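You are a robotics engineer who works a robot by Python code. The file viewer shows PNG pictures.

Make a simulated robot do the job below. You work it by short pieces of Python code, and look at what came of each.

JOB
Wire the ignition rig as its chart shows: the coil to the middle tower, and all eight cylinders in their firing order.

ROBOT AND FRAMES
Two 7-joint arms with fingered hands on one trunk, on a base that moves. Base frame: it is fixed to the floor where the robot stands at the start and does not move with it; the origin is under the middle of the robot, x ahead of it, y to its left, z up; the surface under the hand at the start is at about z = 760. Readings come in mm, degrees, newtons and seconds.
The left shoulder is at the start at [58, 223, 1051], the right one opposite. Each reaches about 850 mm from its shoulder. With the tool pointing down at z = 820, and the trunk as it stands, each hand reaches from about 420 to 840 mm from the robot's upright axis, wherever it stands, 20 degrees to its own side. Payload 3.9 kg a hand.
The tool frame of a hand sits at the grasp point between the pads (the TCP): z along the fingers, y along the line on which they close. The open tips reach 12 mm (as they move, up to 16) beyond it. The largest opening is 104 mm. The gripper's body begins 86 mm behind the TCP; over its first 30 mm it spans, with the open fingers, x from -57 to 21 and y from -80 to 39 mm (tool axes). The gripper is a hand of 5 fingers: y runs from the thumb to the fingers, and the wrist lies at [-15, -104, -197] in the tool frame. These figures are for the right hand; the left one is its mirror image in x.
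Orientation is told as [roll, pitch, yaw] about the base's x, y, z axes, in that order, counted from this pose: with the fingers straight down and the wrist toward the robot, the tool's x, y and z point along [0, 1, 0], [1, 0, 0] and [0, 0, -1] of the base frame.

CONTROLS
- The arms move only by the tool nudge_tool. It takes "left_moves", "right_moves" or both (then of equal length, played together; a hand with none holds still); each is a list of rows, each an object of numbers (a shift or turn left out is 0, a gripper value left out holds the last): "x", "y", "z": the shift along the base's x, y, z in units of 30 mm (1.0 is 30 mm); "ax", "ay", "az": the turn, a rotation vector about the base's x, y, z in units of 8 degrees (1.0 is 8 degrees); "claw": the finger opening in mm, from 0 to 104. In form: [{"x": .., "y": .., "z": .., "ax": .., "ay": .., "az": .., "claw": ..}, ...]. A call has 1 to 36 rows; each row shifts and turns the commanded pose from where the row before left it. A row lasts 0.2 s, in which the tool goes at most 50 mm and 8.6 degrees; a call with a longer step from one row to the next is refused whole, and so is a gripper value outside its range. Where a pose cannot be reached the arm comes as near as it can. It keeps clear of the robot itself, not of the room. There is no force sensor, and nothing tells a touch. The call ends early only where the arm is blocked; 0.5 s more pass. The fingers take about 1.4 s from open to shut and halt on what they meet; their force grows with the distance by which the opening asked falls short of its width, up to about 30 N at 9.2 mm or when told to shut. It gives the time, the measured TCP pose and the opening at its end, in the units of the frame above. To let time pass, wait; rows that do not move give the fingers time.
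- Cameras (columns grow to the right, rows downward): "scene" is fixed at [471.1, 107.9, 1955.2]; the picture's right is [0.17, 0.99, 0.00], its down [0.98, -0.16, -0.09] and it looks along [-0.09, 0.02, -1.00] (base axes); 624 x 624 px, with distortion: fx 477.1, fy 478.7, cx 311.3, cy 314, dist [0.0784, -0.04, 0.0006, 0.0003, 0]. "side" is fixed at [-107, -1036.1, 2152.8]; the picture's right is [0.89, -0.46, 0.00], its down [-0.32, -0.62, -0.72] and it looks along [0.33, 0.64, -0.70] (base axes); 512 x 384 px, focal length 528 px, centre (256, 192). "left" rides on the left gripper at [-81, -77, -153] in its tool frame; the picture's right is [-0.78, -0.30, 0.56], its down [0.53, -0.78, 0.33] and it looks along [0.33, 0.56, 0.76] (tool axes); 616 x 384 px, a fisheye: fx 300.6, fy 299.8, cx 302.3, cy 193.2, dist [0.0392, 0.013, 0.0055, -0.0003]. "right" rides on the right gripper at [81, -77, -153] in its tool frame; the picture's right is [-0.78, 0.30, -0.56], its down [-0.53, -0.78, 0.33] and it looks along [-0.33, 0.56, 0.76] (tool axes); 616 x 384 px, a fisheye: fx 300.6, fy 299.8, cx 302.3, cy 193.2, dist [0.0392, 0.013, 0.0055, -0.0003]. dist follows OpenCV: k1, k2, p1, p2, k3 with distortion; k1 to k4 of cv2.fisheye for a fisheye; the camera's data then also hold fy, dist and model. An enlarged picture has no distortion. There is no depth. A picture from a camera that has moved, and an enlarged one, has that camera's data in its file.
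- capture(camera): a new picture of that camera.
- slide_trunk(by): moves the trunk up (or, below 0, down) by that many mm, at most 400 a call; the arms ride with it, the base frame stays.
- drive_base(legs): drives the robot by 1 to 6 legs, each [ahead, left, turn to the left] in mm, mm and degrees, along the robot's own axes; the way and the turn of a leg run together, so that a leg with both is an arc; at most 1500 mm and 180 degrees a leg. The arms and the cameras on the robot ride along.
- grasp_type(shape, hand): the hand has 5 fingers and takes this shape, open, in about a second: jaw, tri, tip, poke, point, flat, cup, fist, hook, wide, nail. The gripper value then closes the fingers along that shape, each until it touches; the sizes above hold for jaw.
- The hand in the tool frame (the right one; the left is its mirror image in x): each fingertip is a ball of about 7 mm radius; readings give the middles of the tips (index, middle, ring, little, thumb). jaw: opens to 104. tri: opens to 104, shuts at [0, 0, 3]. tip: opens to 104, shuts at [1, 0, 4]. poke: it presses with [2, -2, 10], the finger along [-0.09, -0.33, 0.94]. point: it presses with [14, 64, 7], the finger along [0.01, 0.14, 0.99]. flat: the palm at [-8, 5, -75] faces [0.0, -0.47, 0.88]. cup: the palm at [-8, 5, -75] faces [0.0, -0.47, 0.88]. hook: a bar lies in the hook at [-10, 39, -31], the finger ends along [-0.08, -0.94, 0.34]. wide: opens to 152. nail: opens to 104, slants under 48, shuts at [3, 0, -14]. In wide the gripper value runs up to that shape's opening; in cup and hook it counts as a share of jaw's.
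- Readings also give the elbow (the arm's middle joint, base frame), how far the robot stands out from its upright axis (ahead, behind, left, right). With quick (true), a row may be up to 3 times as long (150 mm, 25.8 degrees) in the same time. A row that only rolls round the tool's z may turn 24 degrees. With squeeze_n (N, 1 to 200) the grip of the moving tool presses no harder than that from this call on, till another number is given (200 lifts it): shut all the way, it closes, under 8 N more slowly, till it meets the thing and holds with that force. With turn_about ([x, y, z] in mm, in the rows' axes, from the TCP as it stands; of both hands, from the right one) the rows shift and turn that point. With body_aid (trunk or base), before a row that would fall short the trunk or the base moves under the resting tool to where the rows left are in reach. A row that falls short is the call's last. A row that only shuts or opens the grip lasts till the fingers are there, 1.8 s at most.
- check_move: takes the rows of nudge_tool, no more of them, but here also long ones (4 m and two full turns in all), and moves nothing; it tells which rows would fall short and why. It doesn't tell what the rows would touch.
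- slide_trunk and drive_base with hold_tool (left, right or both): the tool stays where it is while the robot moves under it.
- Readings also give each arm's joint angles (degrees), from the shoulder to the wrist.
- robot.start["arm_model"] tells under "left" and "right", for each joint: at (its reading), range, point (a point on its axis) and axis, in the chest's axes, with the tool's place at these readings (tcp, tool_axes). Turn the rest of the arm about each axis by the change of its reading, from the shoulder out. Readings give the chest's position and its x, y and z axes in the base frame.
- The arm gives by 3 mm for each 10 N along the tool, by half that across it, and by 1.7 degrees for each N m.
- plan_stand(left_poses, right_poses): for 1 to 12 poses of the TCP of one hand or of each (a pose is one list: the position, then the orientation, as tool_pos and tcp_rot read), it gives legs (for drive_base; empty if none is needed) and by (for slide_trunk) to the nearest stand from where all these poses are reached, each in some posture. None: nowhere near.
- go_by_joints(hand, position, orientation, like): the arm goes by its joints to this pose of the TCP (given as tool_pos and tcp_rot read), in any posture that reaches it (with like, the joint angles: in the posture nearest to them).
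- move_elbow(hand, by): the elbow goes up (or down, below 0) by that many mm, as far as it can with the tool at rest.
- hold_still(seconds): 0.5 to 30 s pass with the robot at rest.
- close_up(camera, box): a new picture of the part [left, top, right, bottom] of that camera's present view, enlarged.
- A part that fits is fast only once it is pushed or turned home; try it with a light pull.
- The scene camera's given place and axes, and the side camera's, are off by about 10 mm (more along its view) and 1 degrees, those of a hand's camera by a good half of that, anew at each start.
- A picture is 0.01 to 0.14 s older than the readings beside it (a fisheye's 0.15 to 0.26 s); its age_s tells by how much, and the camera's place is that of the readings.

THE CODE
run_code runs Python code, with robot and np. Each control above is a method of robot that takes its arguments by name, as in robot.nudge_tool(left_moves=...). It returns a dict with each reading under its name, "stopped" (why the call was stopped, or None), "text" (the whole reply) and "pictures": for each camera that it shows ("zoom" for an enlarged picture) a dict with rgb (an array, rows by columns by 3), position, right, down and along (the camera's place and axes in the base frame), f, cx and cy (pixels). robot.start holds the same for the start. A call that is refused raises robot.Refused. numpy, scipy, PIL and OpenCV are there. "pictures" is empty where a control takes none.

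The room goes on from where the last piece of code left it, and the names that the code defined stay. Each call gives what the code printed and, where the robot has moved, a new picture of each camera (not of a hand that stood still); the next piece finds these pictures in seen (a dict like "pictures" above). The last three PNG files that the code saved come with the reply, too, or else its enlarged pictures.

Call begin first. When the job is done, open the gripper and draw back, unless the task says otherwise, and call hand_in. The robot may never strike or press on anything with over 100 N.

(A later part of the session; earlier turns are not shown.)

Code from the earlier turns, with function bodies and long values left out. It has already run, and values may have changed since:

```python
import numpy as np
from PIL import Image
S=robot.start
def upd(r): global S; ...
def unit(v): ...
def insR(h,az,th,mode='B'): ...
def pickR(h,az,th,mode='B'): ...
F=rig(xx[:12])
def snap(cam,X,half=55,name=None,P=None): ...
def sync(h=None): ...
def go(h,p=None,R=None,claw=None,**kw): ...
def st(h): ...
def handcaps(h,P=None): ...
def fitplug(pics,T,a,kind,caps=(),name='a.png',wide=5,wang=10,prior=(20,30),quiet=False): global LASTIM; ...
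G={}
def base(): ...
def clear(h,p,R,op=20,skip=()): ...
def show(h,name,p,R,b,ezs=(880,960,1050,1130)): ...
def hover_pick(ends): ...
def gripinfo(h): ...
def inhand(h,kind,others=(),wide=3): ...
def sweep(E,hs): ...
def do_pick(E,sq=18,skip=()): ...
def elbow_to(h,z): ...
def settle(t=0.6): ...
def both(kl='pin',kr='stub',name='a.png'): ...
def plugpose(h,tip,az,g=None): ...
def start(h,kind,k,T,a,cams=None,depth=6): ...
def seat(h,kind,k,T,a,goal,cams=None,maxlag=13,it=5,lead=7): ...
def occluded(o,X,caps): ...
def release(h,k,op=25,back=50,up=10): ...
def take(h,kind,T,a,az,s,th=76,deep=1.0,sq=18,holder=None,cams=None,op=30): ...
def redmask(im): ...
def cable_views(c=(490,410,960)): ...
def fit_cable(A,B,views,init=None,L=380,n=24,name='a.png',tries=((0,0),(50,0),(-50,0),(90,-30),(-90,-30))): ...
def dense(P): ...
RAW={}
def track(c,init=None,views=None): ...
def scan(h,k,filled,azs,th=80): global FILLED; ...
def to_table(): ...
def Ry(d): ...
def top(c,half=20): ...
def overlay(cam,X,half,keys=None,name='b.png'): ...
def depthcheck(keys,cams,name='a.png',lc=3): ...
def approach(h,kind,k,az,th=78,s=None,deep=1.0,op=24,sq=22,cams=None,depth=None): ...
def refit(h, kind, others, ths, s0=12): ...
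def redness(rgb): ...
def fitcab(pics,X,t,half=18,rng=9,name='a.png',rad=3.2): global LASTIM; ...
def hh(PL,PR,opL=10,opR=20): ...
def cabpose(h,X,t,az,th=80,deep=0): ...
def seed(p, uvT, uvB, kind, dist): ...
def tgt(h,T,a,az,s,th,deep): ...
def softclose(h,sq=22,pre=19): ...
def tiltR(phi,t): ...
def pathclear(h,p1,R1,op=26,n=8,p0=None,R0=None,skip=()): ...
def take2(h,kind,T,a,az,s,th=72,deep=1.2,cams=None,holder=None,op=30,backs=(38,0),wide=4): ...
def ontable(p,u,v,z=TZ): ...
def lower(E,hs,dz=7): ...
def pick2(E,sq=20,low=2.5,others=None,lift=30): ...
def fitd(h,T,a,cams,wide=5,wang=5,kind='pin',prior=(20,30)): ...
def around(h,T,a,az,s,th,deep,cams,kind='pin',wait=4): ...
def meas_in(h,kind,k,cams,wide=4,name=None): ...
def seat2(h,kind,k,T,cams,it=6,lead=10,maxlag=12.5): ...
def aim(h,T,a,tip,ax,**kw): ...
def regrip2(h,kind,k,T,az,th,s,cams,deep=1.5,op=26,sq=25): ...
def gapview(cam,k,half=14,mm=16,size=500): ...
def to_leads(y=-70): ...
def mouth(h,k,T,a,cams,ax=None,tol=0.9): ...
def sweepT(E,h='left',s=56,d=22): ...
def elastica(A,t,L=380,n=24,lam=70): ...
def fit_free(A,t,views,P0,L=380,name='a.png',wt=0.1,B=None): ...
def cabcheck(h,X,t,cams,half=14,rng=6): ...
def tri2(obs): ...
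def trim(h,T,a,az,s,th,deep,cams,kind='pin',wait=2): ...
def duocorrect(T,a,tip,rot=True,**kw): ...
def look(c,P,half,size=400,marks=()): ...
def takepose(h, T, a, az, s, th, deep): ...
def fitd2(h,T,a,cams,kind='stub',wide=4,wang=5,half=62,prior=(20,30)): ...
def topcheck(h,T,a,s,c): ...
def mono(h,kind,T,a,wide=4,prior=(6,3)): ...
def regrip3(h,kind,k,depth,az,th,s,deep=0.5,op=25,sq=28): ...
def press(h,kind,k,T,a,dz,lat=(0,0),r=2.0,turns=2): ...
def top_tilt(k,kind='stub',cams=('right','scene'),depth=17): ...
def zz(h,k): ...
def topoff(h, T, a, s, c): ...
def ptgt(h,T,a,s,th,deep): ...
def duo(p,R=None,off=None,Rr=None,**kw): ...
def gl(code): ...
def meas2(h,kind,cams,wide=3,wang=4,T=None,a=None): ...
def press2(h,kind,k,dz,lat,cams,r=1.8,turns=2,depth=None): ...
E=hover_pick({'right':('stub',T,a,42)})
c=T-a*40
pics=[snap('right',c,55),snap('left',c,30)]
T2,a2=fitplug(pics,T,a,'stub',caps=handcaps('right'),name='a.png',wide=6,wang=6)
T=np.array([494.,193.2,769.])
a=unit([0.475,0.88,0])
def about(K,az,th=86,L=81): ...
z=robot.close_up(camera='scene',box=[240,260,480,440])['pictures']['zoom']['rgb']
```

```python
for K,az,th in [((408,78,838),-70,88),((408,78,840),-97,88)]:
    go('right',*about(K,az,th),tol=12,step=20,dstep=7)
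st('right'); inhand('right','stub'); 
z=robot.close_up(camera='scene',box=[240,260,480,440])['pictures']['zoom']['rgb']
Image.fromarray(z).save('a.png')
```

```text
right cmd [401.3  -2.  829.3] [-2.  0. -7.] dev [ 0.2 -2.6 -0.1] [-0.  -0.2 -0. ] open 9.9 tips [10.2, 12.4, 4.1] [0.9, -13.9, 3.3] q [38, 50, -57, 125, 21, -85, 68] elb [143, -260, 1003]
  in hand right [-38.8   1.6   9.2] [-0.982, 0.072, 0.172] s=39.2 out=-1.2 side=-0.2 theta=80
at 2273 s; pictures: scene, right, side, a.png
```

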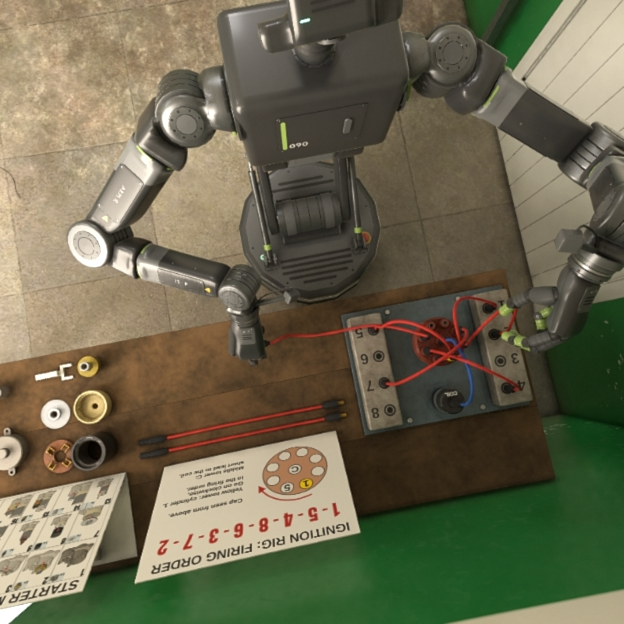

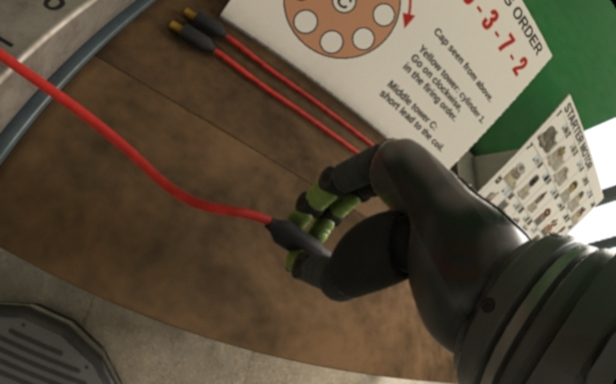

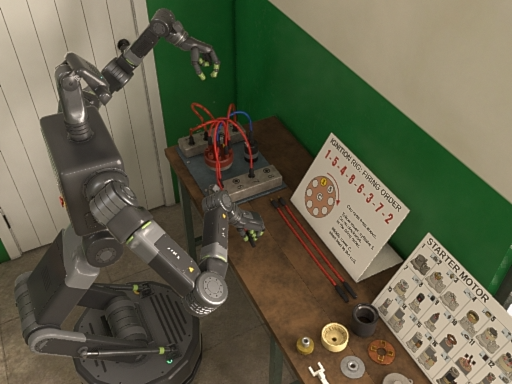

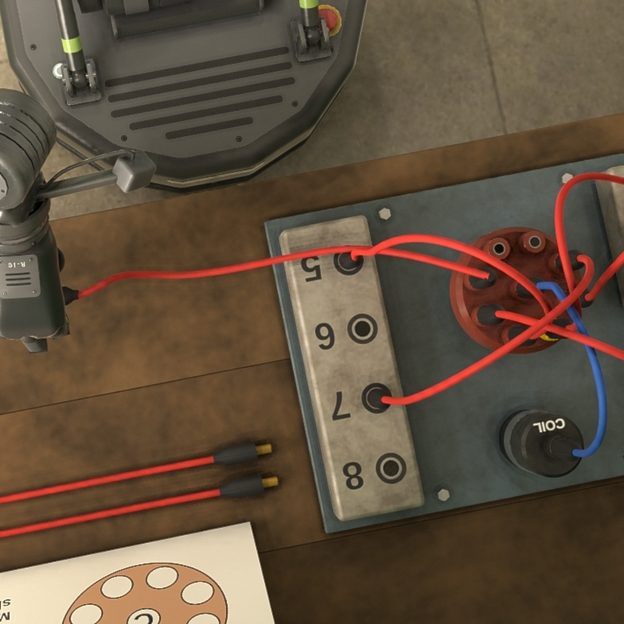

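```python
WP=[((385,50,900),-103,100),((385,110,960),-103,120),((390,160,1020),-103,140),((440,190,1070),-95,150),((520,200,1080),-85,155),((600,230,1050),-80,165),((611,268,950),-85,168),((611,270,845),-90,165)]
for b in [(-20,205,0),(-20,330,0)]:
    print(b)
    for p,az,th in WP: show('right',(p,az,th),p,pickR('right',az,th),b,ezs=(950,1030))
for p,az,th in WP: print(clear('right',p,pickR('right',az,th),op=16,skip=('w8',)))
print(np.round(RAW[5]).astype(int).tolist()); print(np.round(RAW[7]).astype(int).tolist())
```

```text
(-20, 205, 0)
right ((385, 50, 900), -103, 100) [32, 38, -40, 134, 22, -100, 70] e0 m10 el[147, -211, 950] | [51, 49, -62, 134, 31, -91, 87] e0 m10 el[178, -256, 1030]
right ((385, 110, 960), -103, 120) [34, 36, -36, 138, 29, -92, 82] e0 m6 el[158, -203, 950] | [51, 49, -56, 138, 34, -82, 98] e0 m6 el[182, -253, 1030]
right ((390, 160, 1020), -103, 140) [35, 35, -35, 140, 31, -80, 94] e0 m4 el[165, -197, 950] | [51, 48, -54, 140, 32, -70, 111] e0 m4 el[187, -250, 1030]
right ((440, 190, 1070), -95, 150) [40, 28, -29, 126, 44, -70, 83] e0 m18 el[195, -163, 950] | [54, 43, -49, 126, 45, -55, 100] e0 m18 el[208, -231, 1030]
right ((520, 200, 1080), -85, 155) [44, 15, -19, 101, 60, -68, 55] e0 m38 el[230, -99, 950] | [58, 35, -46, 101, 72, -45, 68] e0 m40 el[240, -195, 1030]
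right ((600, 230, 1050), -80, 165) [49, -3, -3, 71, 63, -69, 27] e0 m20 el[255, 0, 963] | [62, 23, -51, 71, 104, -37, 32] e0 m32 el[275, -132, 1030]
right ((611, 268, 950), -85, 168) [46, 6, -30, 61, 88, -39, 19] e0 m29 el[242, -45, 950] | [64, 20, -75, 61, 150, -18, -6] e0 m13 el[283, -112, 1030]
right ((611, 270, 845), -90, 165) [47, 9, -49, 49, 121, -23, -7] e0 m18 el[241, -54, 950] | [55, 13, -73, 49, 164, -17, -30] e1 m0 el[265, -76, 984]
(-20, 330, 0)
right ((385, 50, 900), -103, 100) [10, 46, -6, 132, 34, -89, 49] e0 m12 el[53, -129, 950] | [17, 63, -22, 132, 39, -77, 64] e0 m12 el[61, -183, 1030]
right ((385, 110, 960), -103, 120) [12, 46, -2, 136, 47, -83, 61] e0 m8 el[61, -127, 950] | [16, 63, -14, 136, 50, -68, 74] e0 m8 el[59, -183, 1030]
right ((390, 160, 1020), -103, 140) [13, 45, -1, 138, 55, -71, 72] e0 m6 el[67, -126, 950] | [17, 63, -13, 138, 54, -55, 85] e0 m6 el[60, -183, 1030]
right ((440, 190, 1070), -95, 150) [28, 39, -6, 125, 66, -69, 65] e0 m19 el[132, -97, 950] | [35, 58, -24, 125, 71, -49, 74] e0 m19 el[118, -166, 1030]
right ((520, 200, 1080), -85, 155) [41, 23, -4, 99, 73, -76, 43] e0 m39 el[206, -23, 950] | [50, 47, -33, 99, 93, -50, 46] e0 m45 el[187, -125, 1030]
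right ((600, 230, 1050), -80, 165) [50, 7, 6, 69, 71, -79, 22] e0 m30 el[255, 65, 967] | [59, 33, -42, 69, 115, -49, 20] e0 m44 el[245, -63, 1030]
right ((611, 268, 950), -85, 168) [44, 17, -22, 63, 98, -50, 12] e0 m40 el[226, 16, 950] | [61, 33, -68, 63, 151, -30, -8] e0 m13 el[250, -55, 1030]
right ((611, 270, 845), -90, 165) [44, 21, -42, 53, 124, -35, -10] e0 m30 el[220, 3, 950] | [54, 27, -70, 53, 164, -28, -29] e1 m0 el[243, -25, 992]
[('table', 126.7), ('headR', 183.4), ('cab5', 187.4), ('w5', 206.2)]
[('cab5', 162.2), ('headR', 173.7), ('w5', 175.5), ('table', 184.3)]
[('cab5', 125.9), ('cab7', 179.5), ('w5', 183.6), ('headR', 201.4)]
[('cab5', 118.7), ('cab7', 150.0), ('cab4', 201.7), ('w5', 214.0)]
[('cab7', 124.5), ('cab5', 142.3), ('cab4', 193.6), ('cabb', 206.8)]
[('cab7', 100.1), ('chart', 145.6), ('cab5', 169.1), ('cab4', 174.3)]
[('cab7', 41.4), ('chart', 89.9), ('w7', 93.6), ('headR', 98.0)]
[('headR', 9.1), ('w7', 22.5), ('cab7', 29.2), ('chart', 46.5)]
[[514, 398, 910], [513, 397, 927], [511, 397, 945], [508, 396, 961], [503, 395, 976], [497, 392, 991], [491, 387, 1006], [483, 381, 1018], [473, 372, 1027], [463, 362, 1033], [451, 351, 1033], [441, 339, 1030], [433, 328, 1024], [426, 317, 1015], [422, 307, 1004], [419, 299, 991], [417, 293, 977], [416, 289, 962], [417, 287, 946], [419, 287, 930], [420, 287, 914], [420, 285, 899], [419, 281, 885], [419, 276, 871], [420, 273, 856]]
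[[459, 452, 910], [461, 451, 926], [464, 448, 941], [467, 445, 956], [470, 439, 970], [475, 433, 984], [479, 424, 996], [484, 413, 1007], [491, 401, 1015], [497, 387, 1020], [504, 373, 1022], [510, 359, 1021], [516, 345, 1017], [522, 332, 1010], [527, 320, 1001], [532, 310, 990], [535, 300, 978], [538, 290, 965], [539, 281, 952], [539, 273, 939], [539, 269, 923], [540, 268, 907], [543, 270, 890], [546, 272, 873], [548, 274, 856]]
at 2273 s; pictures: none, as the robot has not moved
```

```python
for p,az,th in [((403,50,895),-101,98),((405,110,960),-101,118),((408,160,1020),-101,138)]:
    go('right',p,pickR('right',az,th),tol=12,step=25,dstep=7)
st('right'); inhand('right','stub'); im1=LASTIM
z=robot.close_up(camera='side',box=[150,70,320,198])['pictures']['zoom']['rgb']
Image.fromarray(z).save('a.png'); Image.fromarray(im1).save('b.png')
```

```text
right cmd [ 408.  160. 1020.] [ 48.   0. -11.] dev [-1.1 -0.3 -0.1] [0.3 0.1 0.1] open 8.6 tips [10.8, 13.2, 4.9] [0.6, -14.5, 3.3] q [39, 37, -36, 136, 36, -78, 92] elb [181, -204, 964]
  in hand right [-38.5   1.1   8.1] [-0.989, 0.054, 0.138] s=38.8 out=-0.9 side=0.0 theta=82
at 2277 s; pictures: scene, right, side, a.png, b.png
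```

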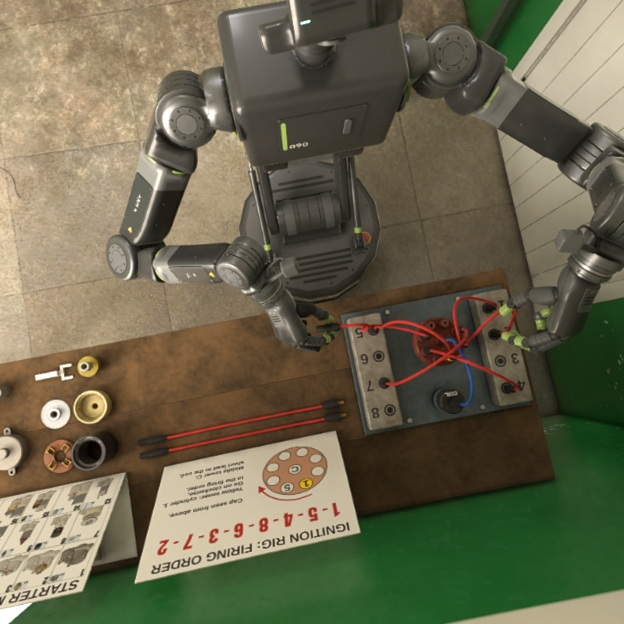

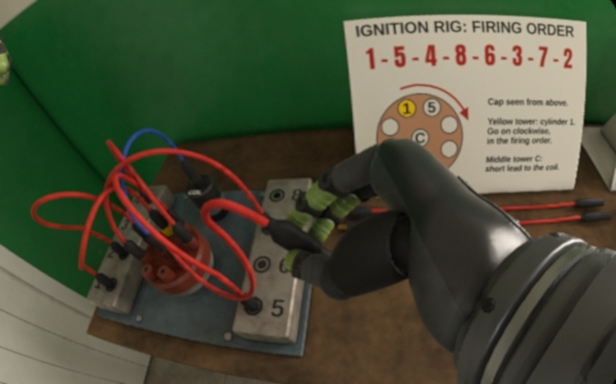

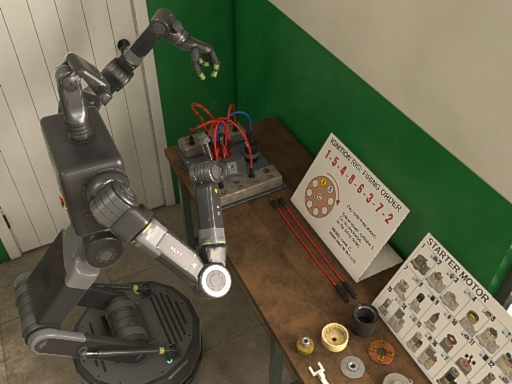

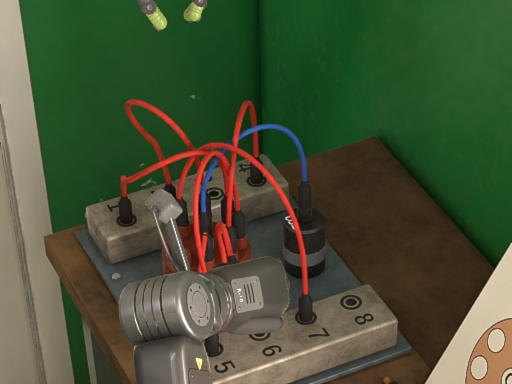

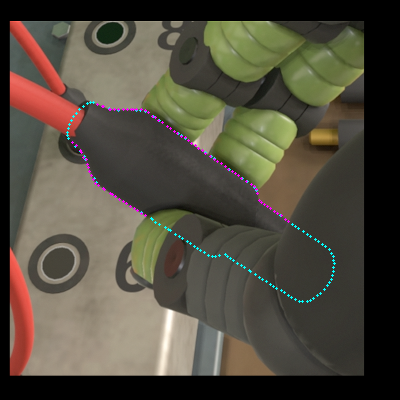

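```python
c=np.array([425,280,960.])
ims=[snap('left',c,80)['rgb'],snap('right',c,110)['rgb'],snap('scene',c,70)['rgb']]
print([i.shape for i in ims])
for n,i in zip('abc',ims): Image.fromarray(i).save(n+'.png')
```

```text
[(616, 616, 3), (616, 616, 3), (624, 624, 3)]
at 2280 s; pictures: a.png, b.png, c.png
```

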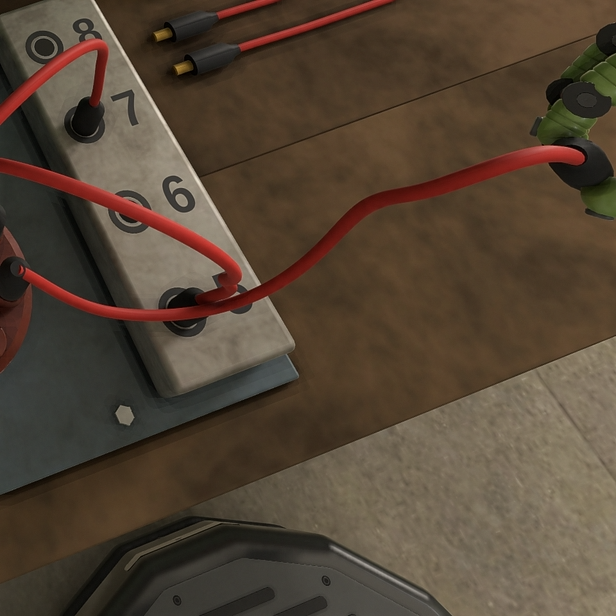

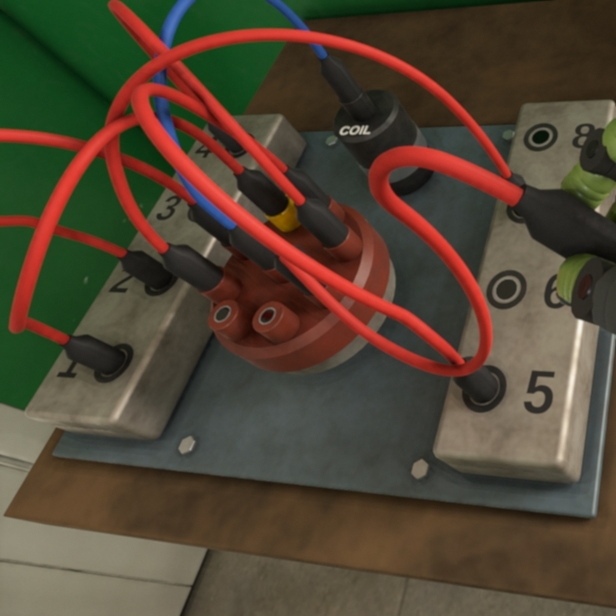

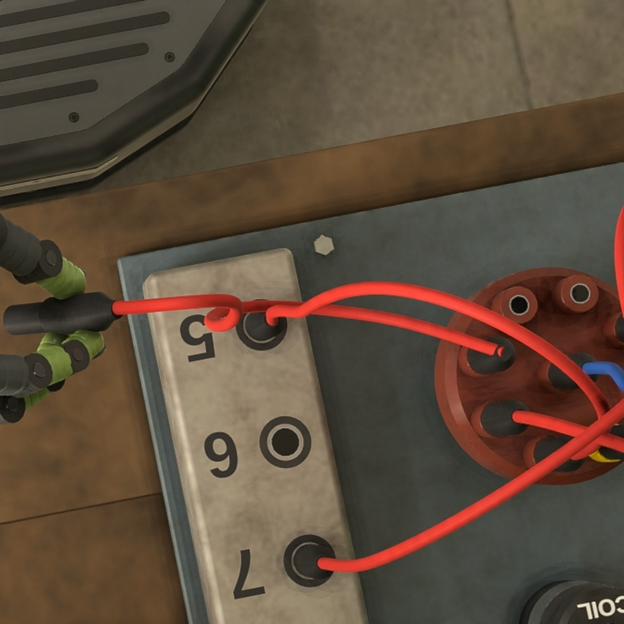

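```python
WP=[((415,150,1090),-101,125),((420,170,1160),-100,112),((450,225,1210),-95,108)]
for p,az,th in WP: show('right',(p,az,th),p,pickR('right',az,th),base(),ezs=(1000,1080))
for p,az,th in WP[:2]:
    go('right',p,pickR('right',az,th),tol=12,step=25,dstep=7)
st('right'); inhand('right','stub'); im1=LASTIM
c=np.array([430,280,1000.])
Image.fromarray(np.hstack([snap('left',c,110)['rgb'],snap('right',c,130)['rgb']])).save('a.png'); Image.fromarray(im1).save('b.png')
```

```text
right ((415, 150, 1090), -101, 125) [55, 22, -29, 131, 42, -108, 82] e0 m7 el[259, -132, 1000] | [69, 38, -48, 131, 52, -92, 97] e0 m13 el[256, -207, 1080]
right ((420, 170, 1160), -100, 112) [81, 20, -42, 118, 55, -115, 87] e3 m0 el[312, -119, 1124] | [82, 21, -43, 118, 55, -115, 87] e1 m0 el[312, -120, 1128]
right ((450, 225, 1210), -95, 108) [89, 9, -43, 100, 52, -115, 76] e3 m0 el[330, -52, 1170] | [90, 9, -44, 99, 52, -115, 77] e2 m0 el[330, -53, 1173]
right cmd [ 420.  170. 1160.] [ 22.   0. -10.] dev [ 3.2  0.7 -1.1] [ 0.2  0.2 -0. ] open 9.4 tips [9.4, 13.9, 4.4] [0.1, -14.8, 2.6] q [87, 26, -50, 118, 61, -108, 92] elb [308, -145, 1158]
  in hand right [-40.1   1.2   7.5] [-0.994, 0.046, 0.102] s=40.3 out=-0.2 side=0.3 theta=84
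at 2285 s; pictures: scene, right, side, a.png, b.png
```

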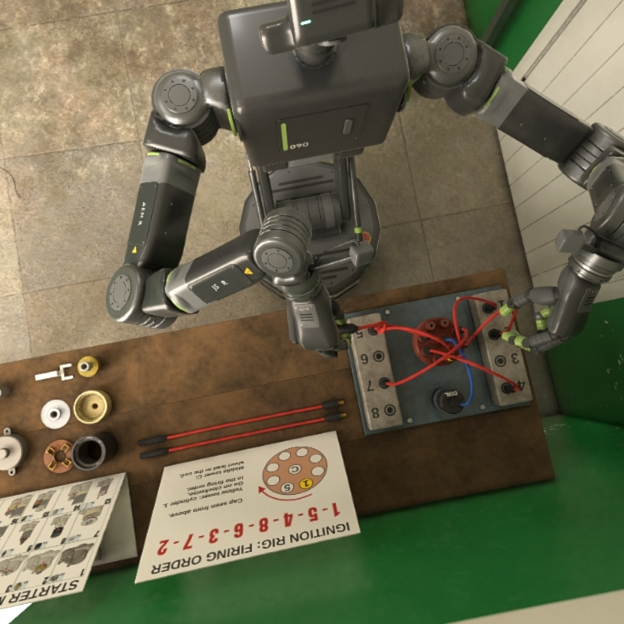

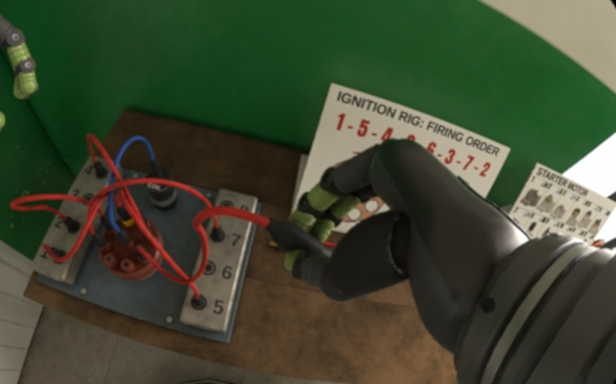

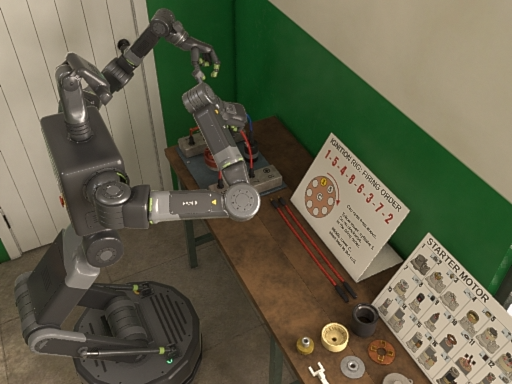

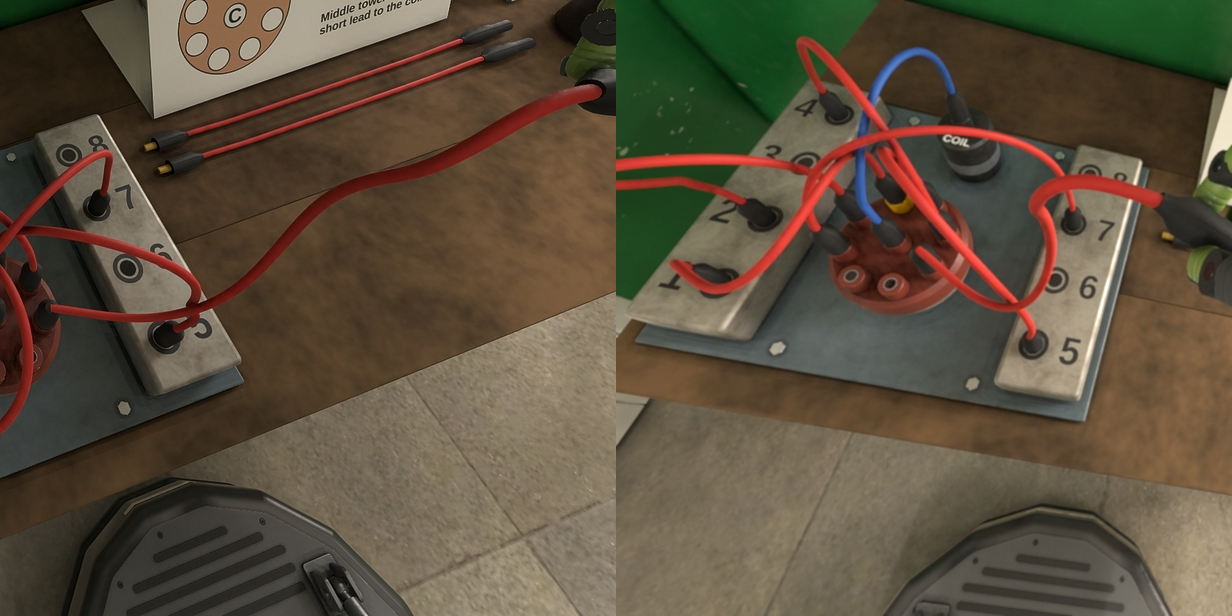

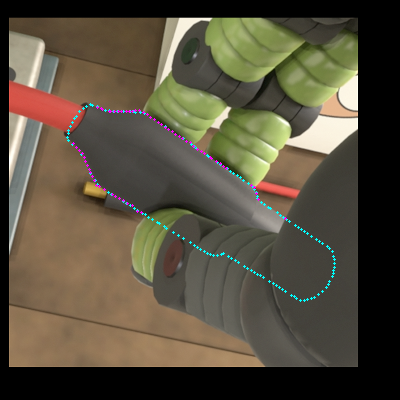

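```python
WP=[((440,215,1200),-98,118),((470,275,1232),-95,122)]
for p,az,th in WP: show('right',(p,az,th),p,pickR('right',az,th),base(),ezs=(1100,1180))
for p,az,th in WP:
    go('right',p,pickR('right',az,th),tol=12,step=20,dstep=7)
st('right'); inhand('right','stub'); im1=LASTIM
c=np.array([450,330,1020.])
Image.fromarray(np.hstack([snap('left',c,130)['rgb'],snap('right',c,110)['rgb']])).save('a.png'); Image.fromarray(snap('side',c,60)['rgb']).save('b.png')
```

```text
right ((440, 215, 1200), -98, 118) [82, 10, -37, 109, 49, -115, 83] e1 m0 el[327, -64, 1129] | [91, 20, -50, 109, 61, -104, 92] e0 m11 el[318, -114, 1180]
right ((470, 275, 1232), -95, 122) [80, -7, -27, 96, 32, -115, 70] e0 m0 el[325, 31, 1121] | [91, 8, -46, 96, 54, -101, 85] e0 m14 el[331, -49, 1180]
right cmd [ 470.  275. 1232.] [32.  0. -5.] dev [ 0.6 -0.8 -2.7] [-0.1  0.2  0.1] open 9.1 tips [10.6, 13.1, 5.5] [1.0, -13.8, 2.9] q [98, 14, -55, 96, 63, -94, 90] elb [330, -79, 1216]
  in hand right [-39.7   2.1   7.4] [-0.993, 0.07, 0.096] s=40.0 out=-0.0 side=0.3 theta=85
at 2291 s; pictures: scene, right, side, a.png, b.png
```

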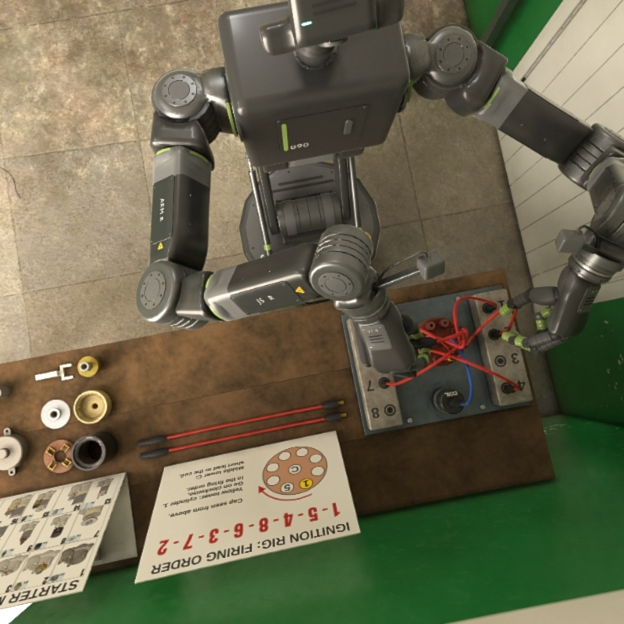

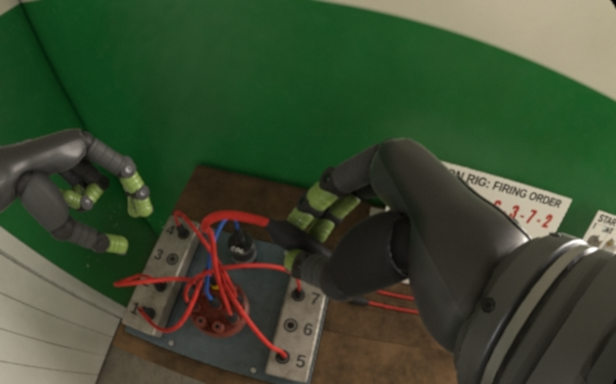

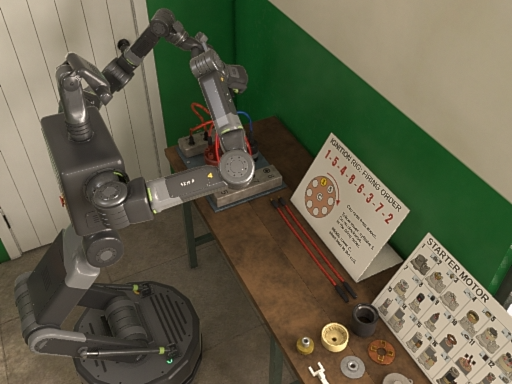

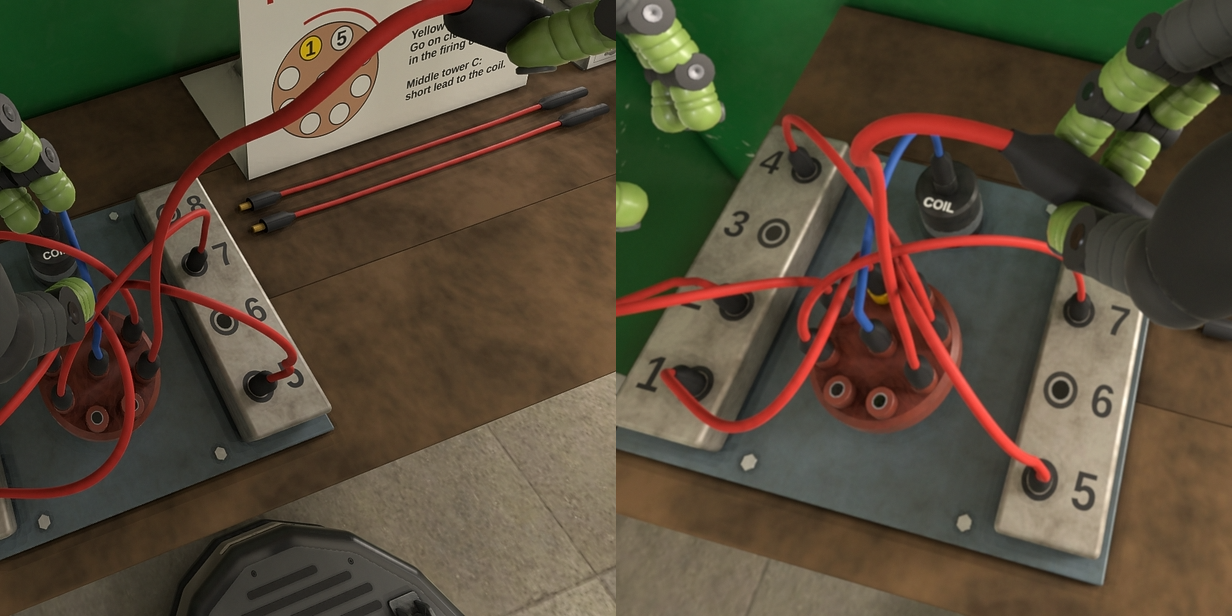

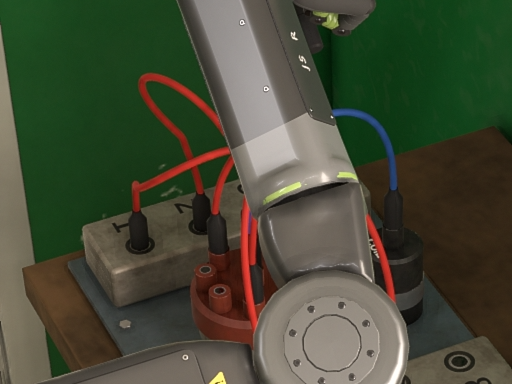

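```python
WP=[((550,265,1200),-85,130),((610,255,1140),-80,145),((615,262,1050),-82,158)]
for p,az,th in WP: show('right',(p,az,th),p,pickR('right',az,th),base(),ezs=(1000,1100))
for p,az,th in WP:
    go('right',p,pickR('right',az,th),tol=12,step=25,dstep=7)
st('right'); inhand('right','stub'); im1=LASTIM
c=np.array([530,330,1000.])
Image.fromarray(np.hstack([snap('left',c,130)['rgb'],snap('right',c,130)['rgb']])).save('a.png'); Image.fromarray(snap('scene',c,80)['rgb']).save('b.png')
```

```text
right ((550, 265, 1200), -85, 130) [72, -15, -6, 82, 23, -103, 41] e1 m8 el[307, 73, 1080] | [77, 0, -25, 82, 44, -93, 56] e0 m22 el[325, -8, 1100]
right ((610, 255, 1140), -80, 145) [66, -8, -4, 69, 42, -83, 34] e1 m15 el[305, 32, 1048] | [77, 15, -45, 69, 76, -60, 48] e0 m38 el[317, -85, 1100]
right ((615, 262, 1050), -82, 158) [57, 9, -30, 69, 73, -52, 39] e0 m32 el[281, -57, 1000] | [78, 24, -76, 69, 112, -26, 37] e0 m21 el[304, -131, 1100]
right cmd [ 615.  262. 1050.] [68.  0.  8.] dev [ 1.9  0.5 -2.4] [ 0.3  0.2 -0.5] open 9.4 tips [10.6, 13.1, 5.5] [1.0, -13.8, 2.9] q [61, 14, -42, 69, 81, -45, 42] elb [289, -88, 1021]
  in hand right [-39.7   1.7   7.8] [-0.994, 0.055, 0.099] s=40.0 out=0.2 side=0.5 theta=84
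at 2295 s; pictures: scene, right, side, a.png, b.png
```

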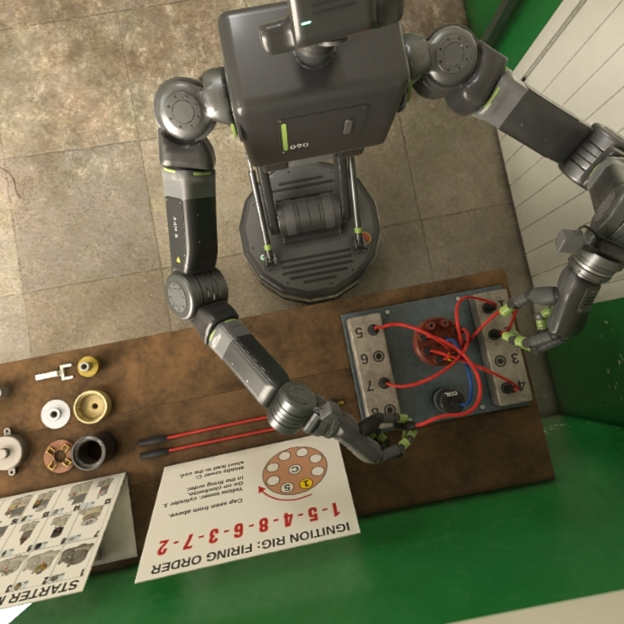

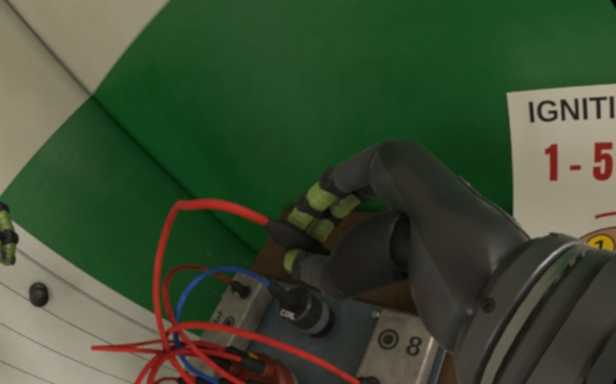

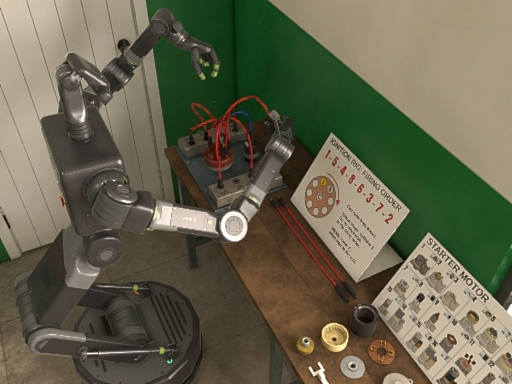

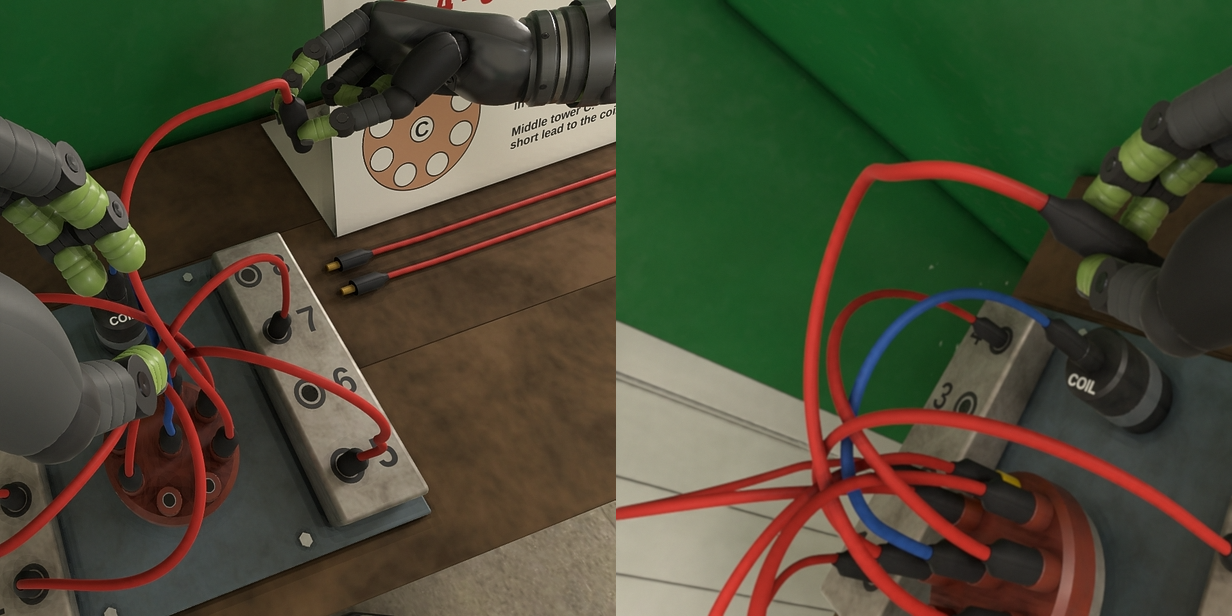

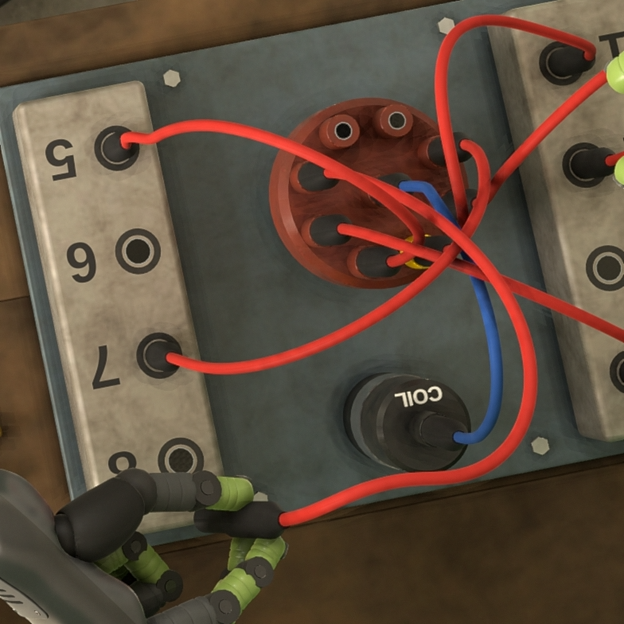

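```python
print(F['w8'])
go('right',(613,266,980),pickR('right',-83,166),tol=12,step=20)
elbow_to('right',945)
go('right',(612,270,915),pickR('right',-84,172),tol=12,step=15); settle(0.5)
st('right'); T,a=meas2('right','stub',['right','left','scene']); print(T,a,gripinfo('right')); im1=LASTIM
c=np.array([550,330,950.])
Image.fromarray(np.hstack([snap('left',c,130)['rgb'],snap('right',c,150)['rgb']])).save('a.png'); Image.fromarray(im1).save('b.png')
```

```text
[611.6 274.  815.4]
right elbow [248.3, -20.6, 952.2] [ 47.   1. -17.  63.  74. -51.  22.]
right cmd [612. 270. 915.] [82.  0.  6.] dev [ 0.2 -0.5  0.1] [-0.   0.2 -0.1] open 9.7 tips [9.8, 12.8, 5.1] [0.5, -13.7, 3.3] q [42, -2, -14, 53, 86, -47, 5] elb [230, -2, 936]
tip [612.4 268.4 874.8] axis [0.028, -0.151, -0.988] n [(26, 81), (105, 130), (84, 119)] med 0.14 inl 0.8
[612.4 268.4 874.8] [ 0.  -0.2 -1. ] s=40.0 out=1.4 side=0.6 theta=91
at 2300 s; pictures: scene, right, side, a.png, b.png
```

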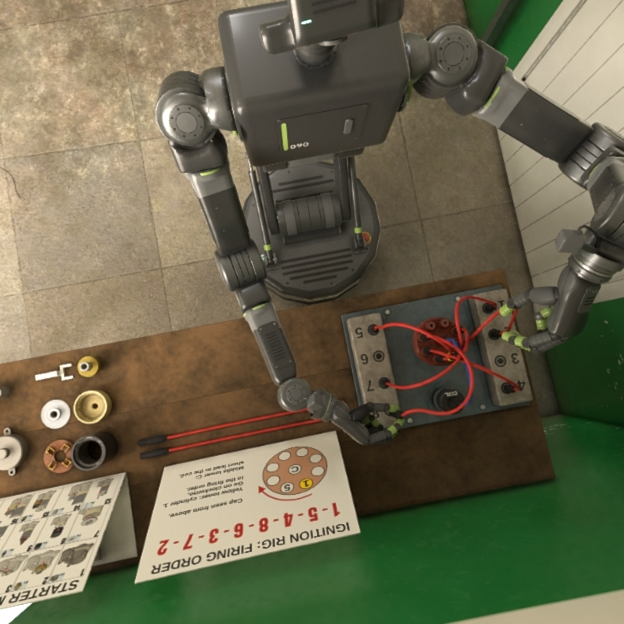

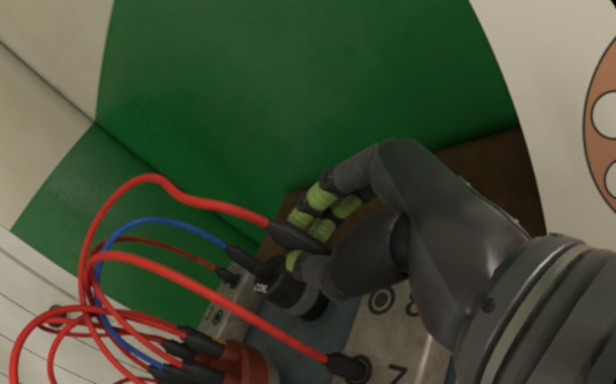

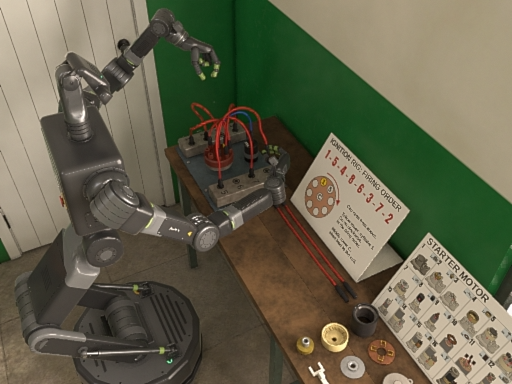

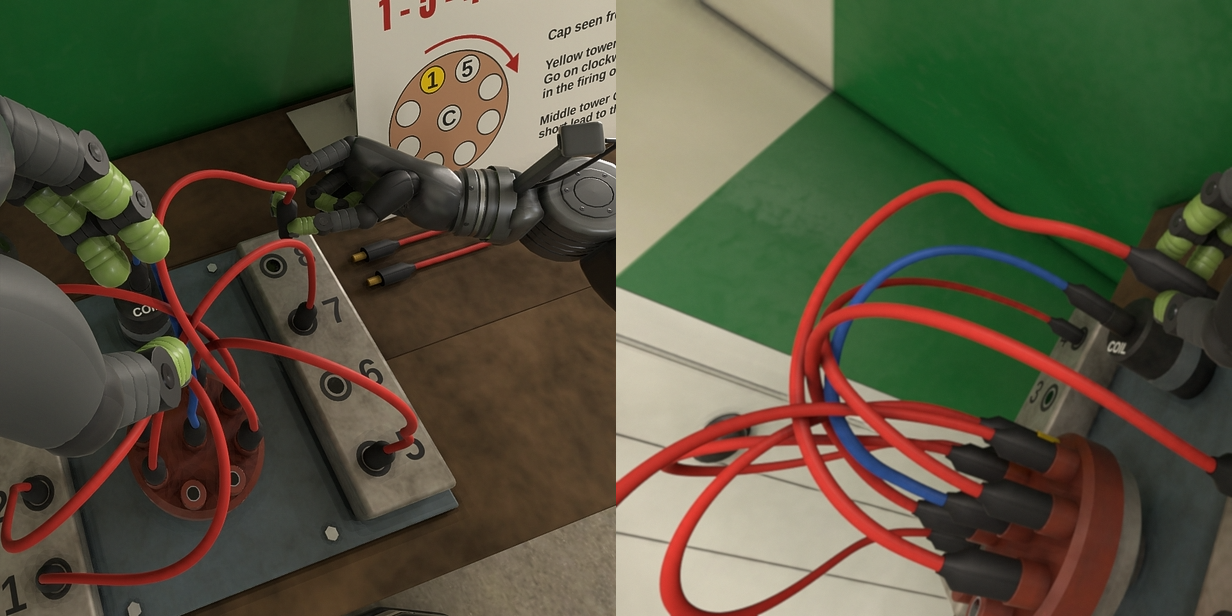

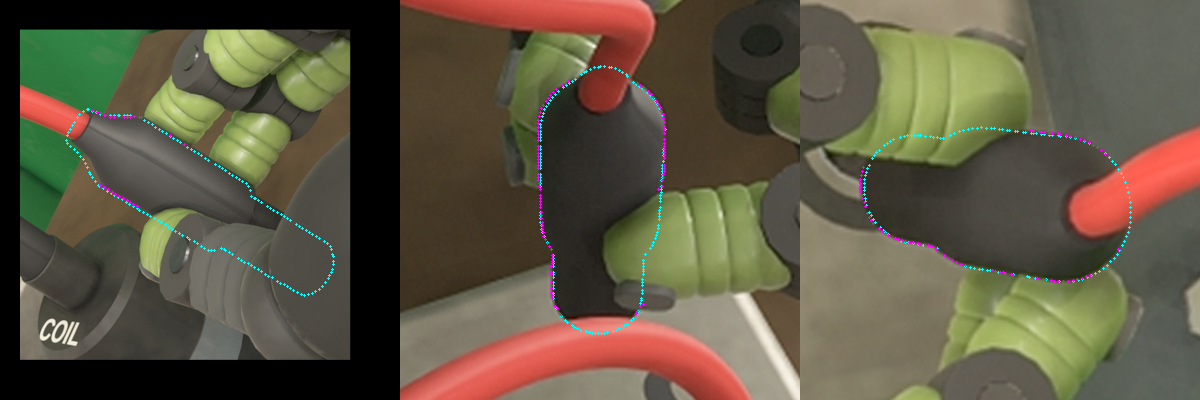

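```python
for th in (82,86,90):
    for z in (850,845,840):
        print(th,z,clear('right',(612,272,z),insR('right',96,th),op=10,skip=('w8',))[:3])
show('right','',(612,272,845),insR('right',96,88),base(),ezs=(900,940))
```

```text
82 850 [('headR', 5.4), ('w7', 28.1), ('chart', 33.3)]
82 845 [('headR', 1.3), ('w7', 28.1), ('chart', 30.8)]
82 840 [('headR', -3.6), ('w7', 28.1), ('chart', 28.2)]
86 850 [('headR', 2.8), ('w7', 28.1), ('chart', 30.1)]
86 845 [('headR', -2.2), ('chart', 27.6), ('w7', 28.1)]
86 840 [('headR', -7.2), ('chart', 25.0), ('w7', 28.1)]
90 850 [('headR', -0.4), ('chart', 27.0), ('w7', 28.1)]
90 845 [('headR', -5.4), ('chart', 24.5), ('table', 24.6)]
90 840 [('headR', -10.3), ('table', 19.6), ('chart', 22.0)]
right  [48, -6, -6, 24, 104, -52, -26] e2 m17 el[252, 22, 962] | [49, -6, -6, 21, 105, -52, -27] e1 m17 el[256, 23, 967]
at 2300 s; pictures: none, as the robot has not moved
```

```python
for az in (75,85,105,112,120,130):
  for th in (86,):
    for z in (840,832):
        print(az,th,z,clear('right',(612,272,z),insR('right',az,th),op=10,skip=('w8',))[:3])
ch=np.array(S['chest position']); print(ch,S['trunk travel left (down, up)'])
```

```text
75 86 840 [('headR', -5.5), ('w7', 13.9), ('cab7', 22.0)]
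75 86 832 [('headR', -7.1), ('w7', 13.9), ('table', 20.1)]
85 86 840 [('headR', -4.4), ('w7', 22.3), ('table', 28.1)]
85 86 832 [('headR', -4.9), ('table', 20.1), ('w7', 22.3)]
105 86 840 [('headR', -7.2), ('chart', 22.3), ('table', 28.1)]
105 86 832 [('headR', -12.6), ('table', 20.1), ('chart', 22.3)]
112 86 840 [('headR', -6.9), ('chart', 16.9), ('table', 28.1)]
112 86 832 [('headR', -13.3), ('chart', 12.9), ('table', 20.1)]
120 86 840 [('headR', -6.8), ('chart', 5.4), ('table', 28.1)]
120 86 832 [('headR', -13.2), ('chart', 4.8), ('table', 20.1)]
130 86 840 [('chart', -6.9), ('headR', -6.4), ('table', 28.1)]
130 86 832 [('headR', -13.2), ('chart', -10.9), ('table', 20.1)]
[ -33.5  206.1 1175. ] [-288.0, 103.0]
at 2300 s; pictures: none, as the robot has not moved
```

```python
go('left',(465,450,1235),None,tol=12)
r=upd(robot.slide_trunk(by=-60,hold_tool='right')); print(r['stopped']); settle(0.5); sync('left'); st('left'); st('right')
T,a=meas2('right','stub',['right','left','scene']); print(T,a,gripinfo('right'))
R_=insR('right',92,84); T0,a0=G['right']; p=F['w8']+[0,0,12]-R_@T0
go('right',p,R_,tol=12,step=12); settle(0.5); st('right')
T,a=meas2('right','stub',['right','left','scene','side']); print(T-F['w8'],a,gripinfo('right')); Image.fromarray(LASTIM).save('a.png')
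```

```text
None
left cmd [ 464.8  448.9 1175.9] [-30.3   0.1  -0.4] dev [-0. -0. -0.] [-0. -0. -0.] open 24.2 tips [-9.1, 19.0, 4.0] [0.0, -19.8, 3.0] q [83, 48, -22, 101, 81, -103, 52] elb [243, 666, 1081]
right cmd [612. 270. 915.] [82.  0.  6.] dev [-0.1  1.4  0.6] [ 0.1  0.1 -0.1] open 9.7 tips [9.1, 11.6, 4.0] [0.5, -13.7, 3.3] q [45, 2, -19, 68, 79, -46, 23] elb [242, -23, 868]
tip [612.  268.3 874.6] axis [0.021, -0.149, -0.989] n [(75, 83), (98, 131), (86, 121)] med 0.13 inl 0.81
[612.  268.3 874.6] [ 0.  -0.1 -1. ] s=41.0 out=-0.5 side=0.5 theta=91
right cmd [611.7 275.7 868.4] [84.  0.  2.] dev [-0.5 -0.1 -0.8] [ 0.1  0.2 -0.2] open 9.7 tips [9.1, 11.6, 4.0] [0.5, -13.7, 3.3] q [40, 1, -21, 66, 84, -38, 16] elb [225, -21, 852]
tip [611.3 274.9 826. ] axis [0.012, -0.119, -0.993] n [(66, 73), (56, 118), (97, 141), (74, 75)] med 0.19 inl 0.69
[-0.2  1.  10.6] [ 0.  -0.1 -1. ] s=41.5 out=0.7 side=0.8 theta=91
at 2305 s; pictures: scene, right, left, side, a.png
```

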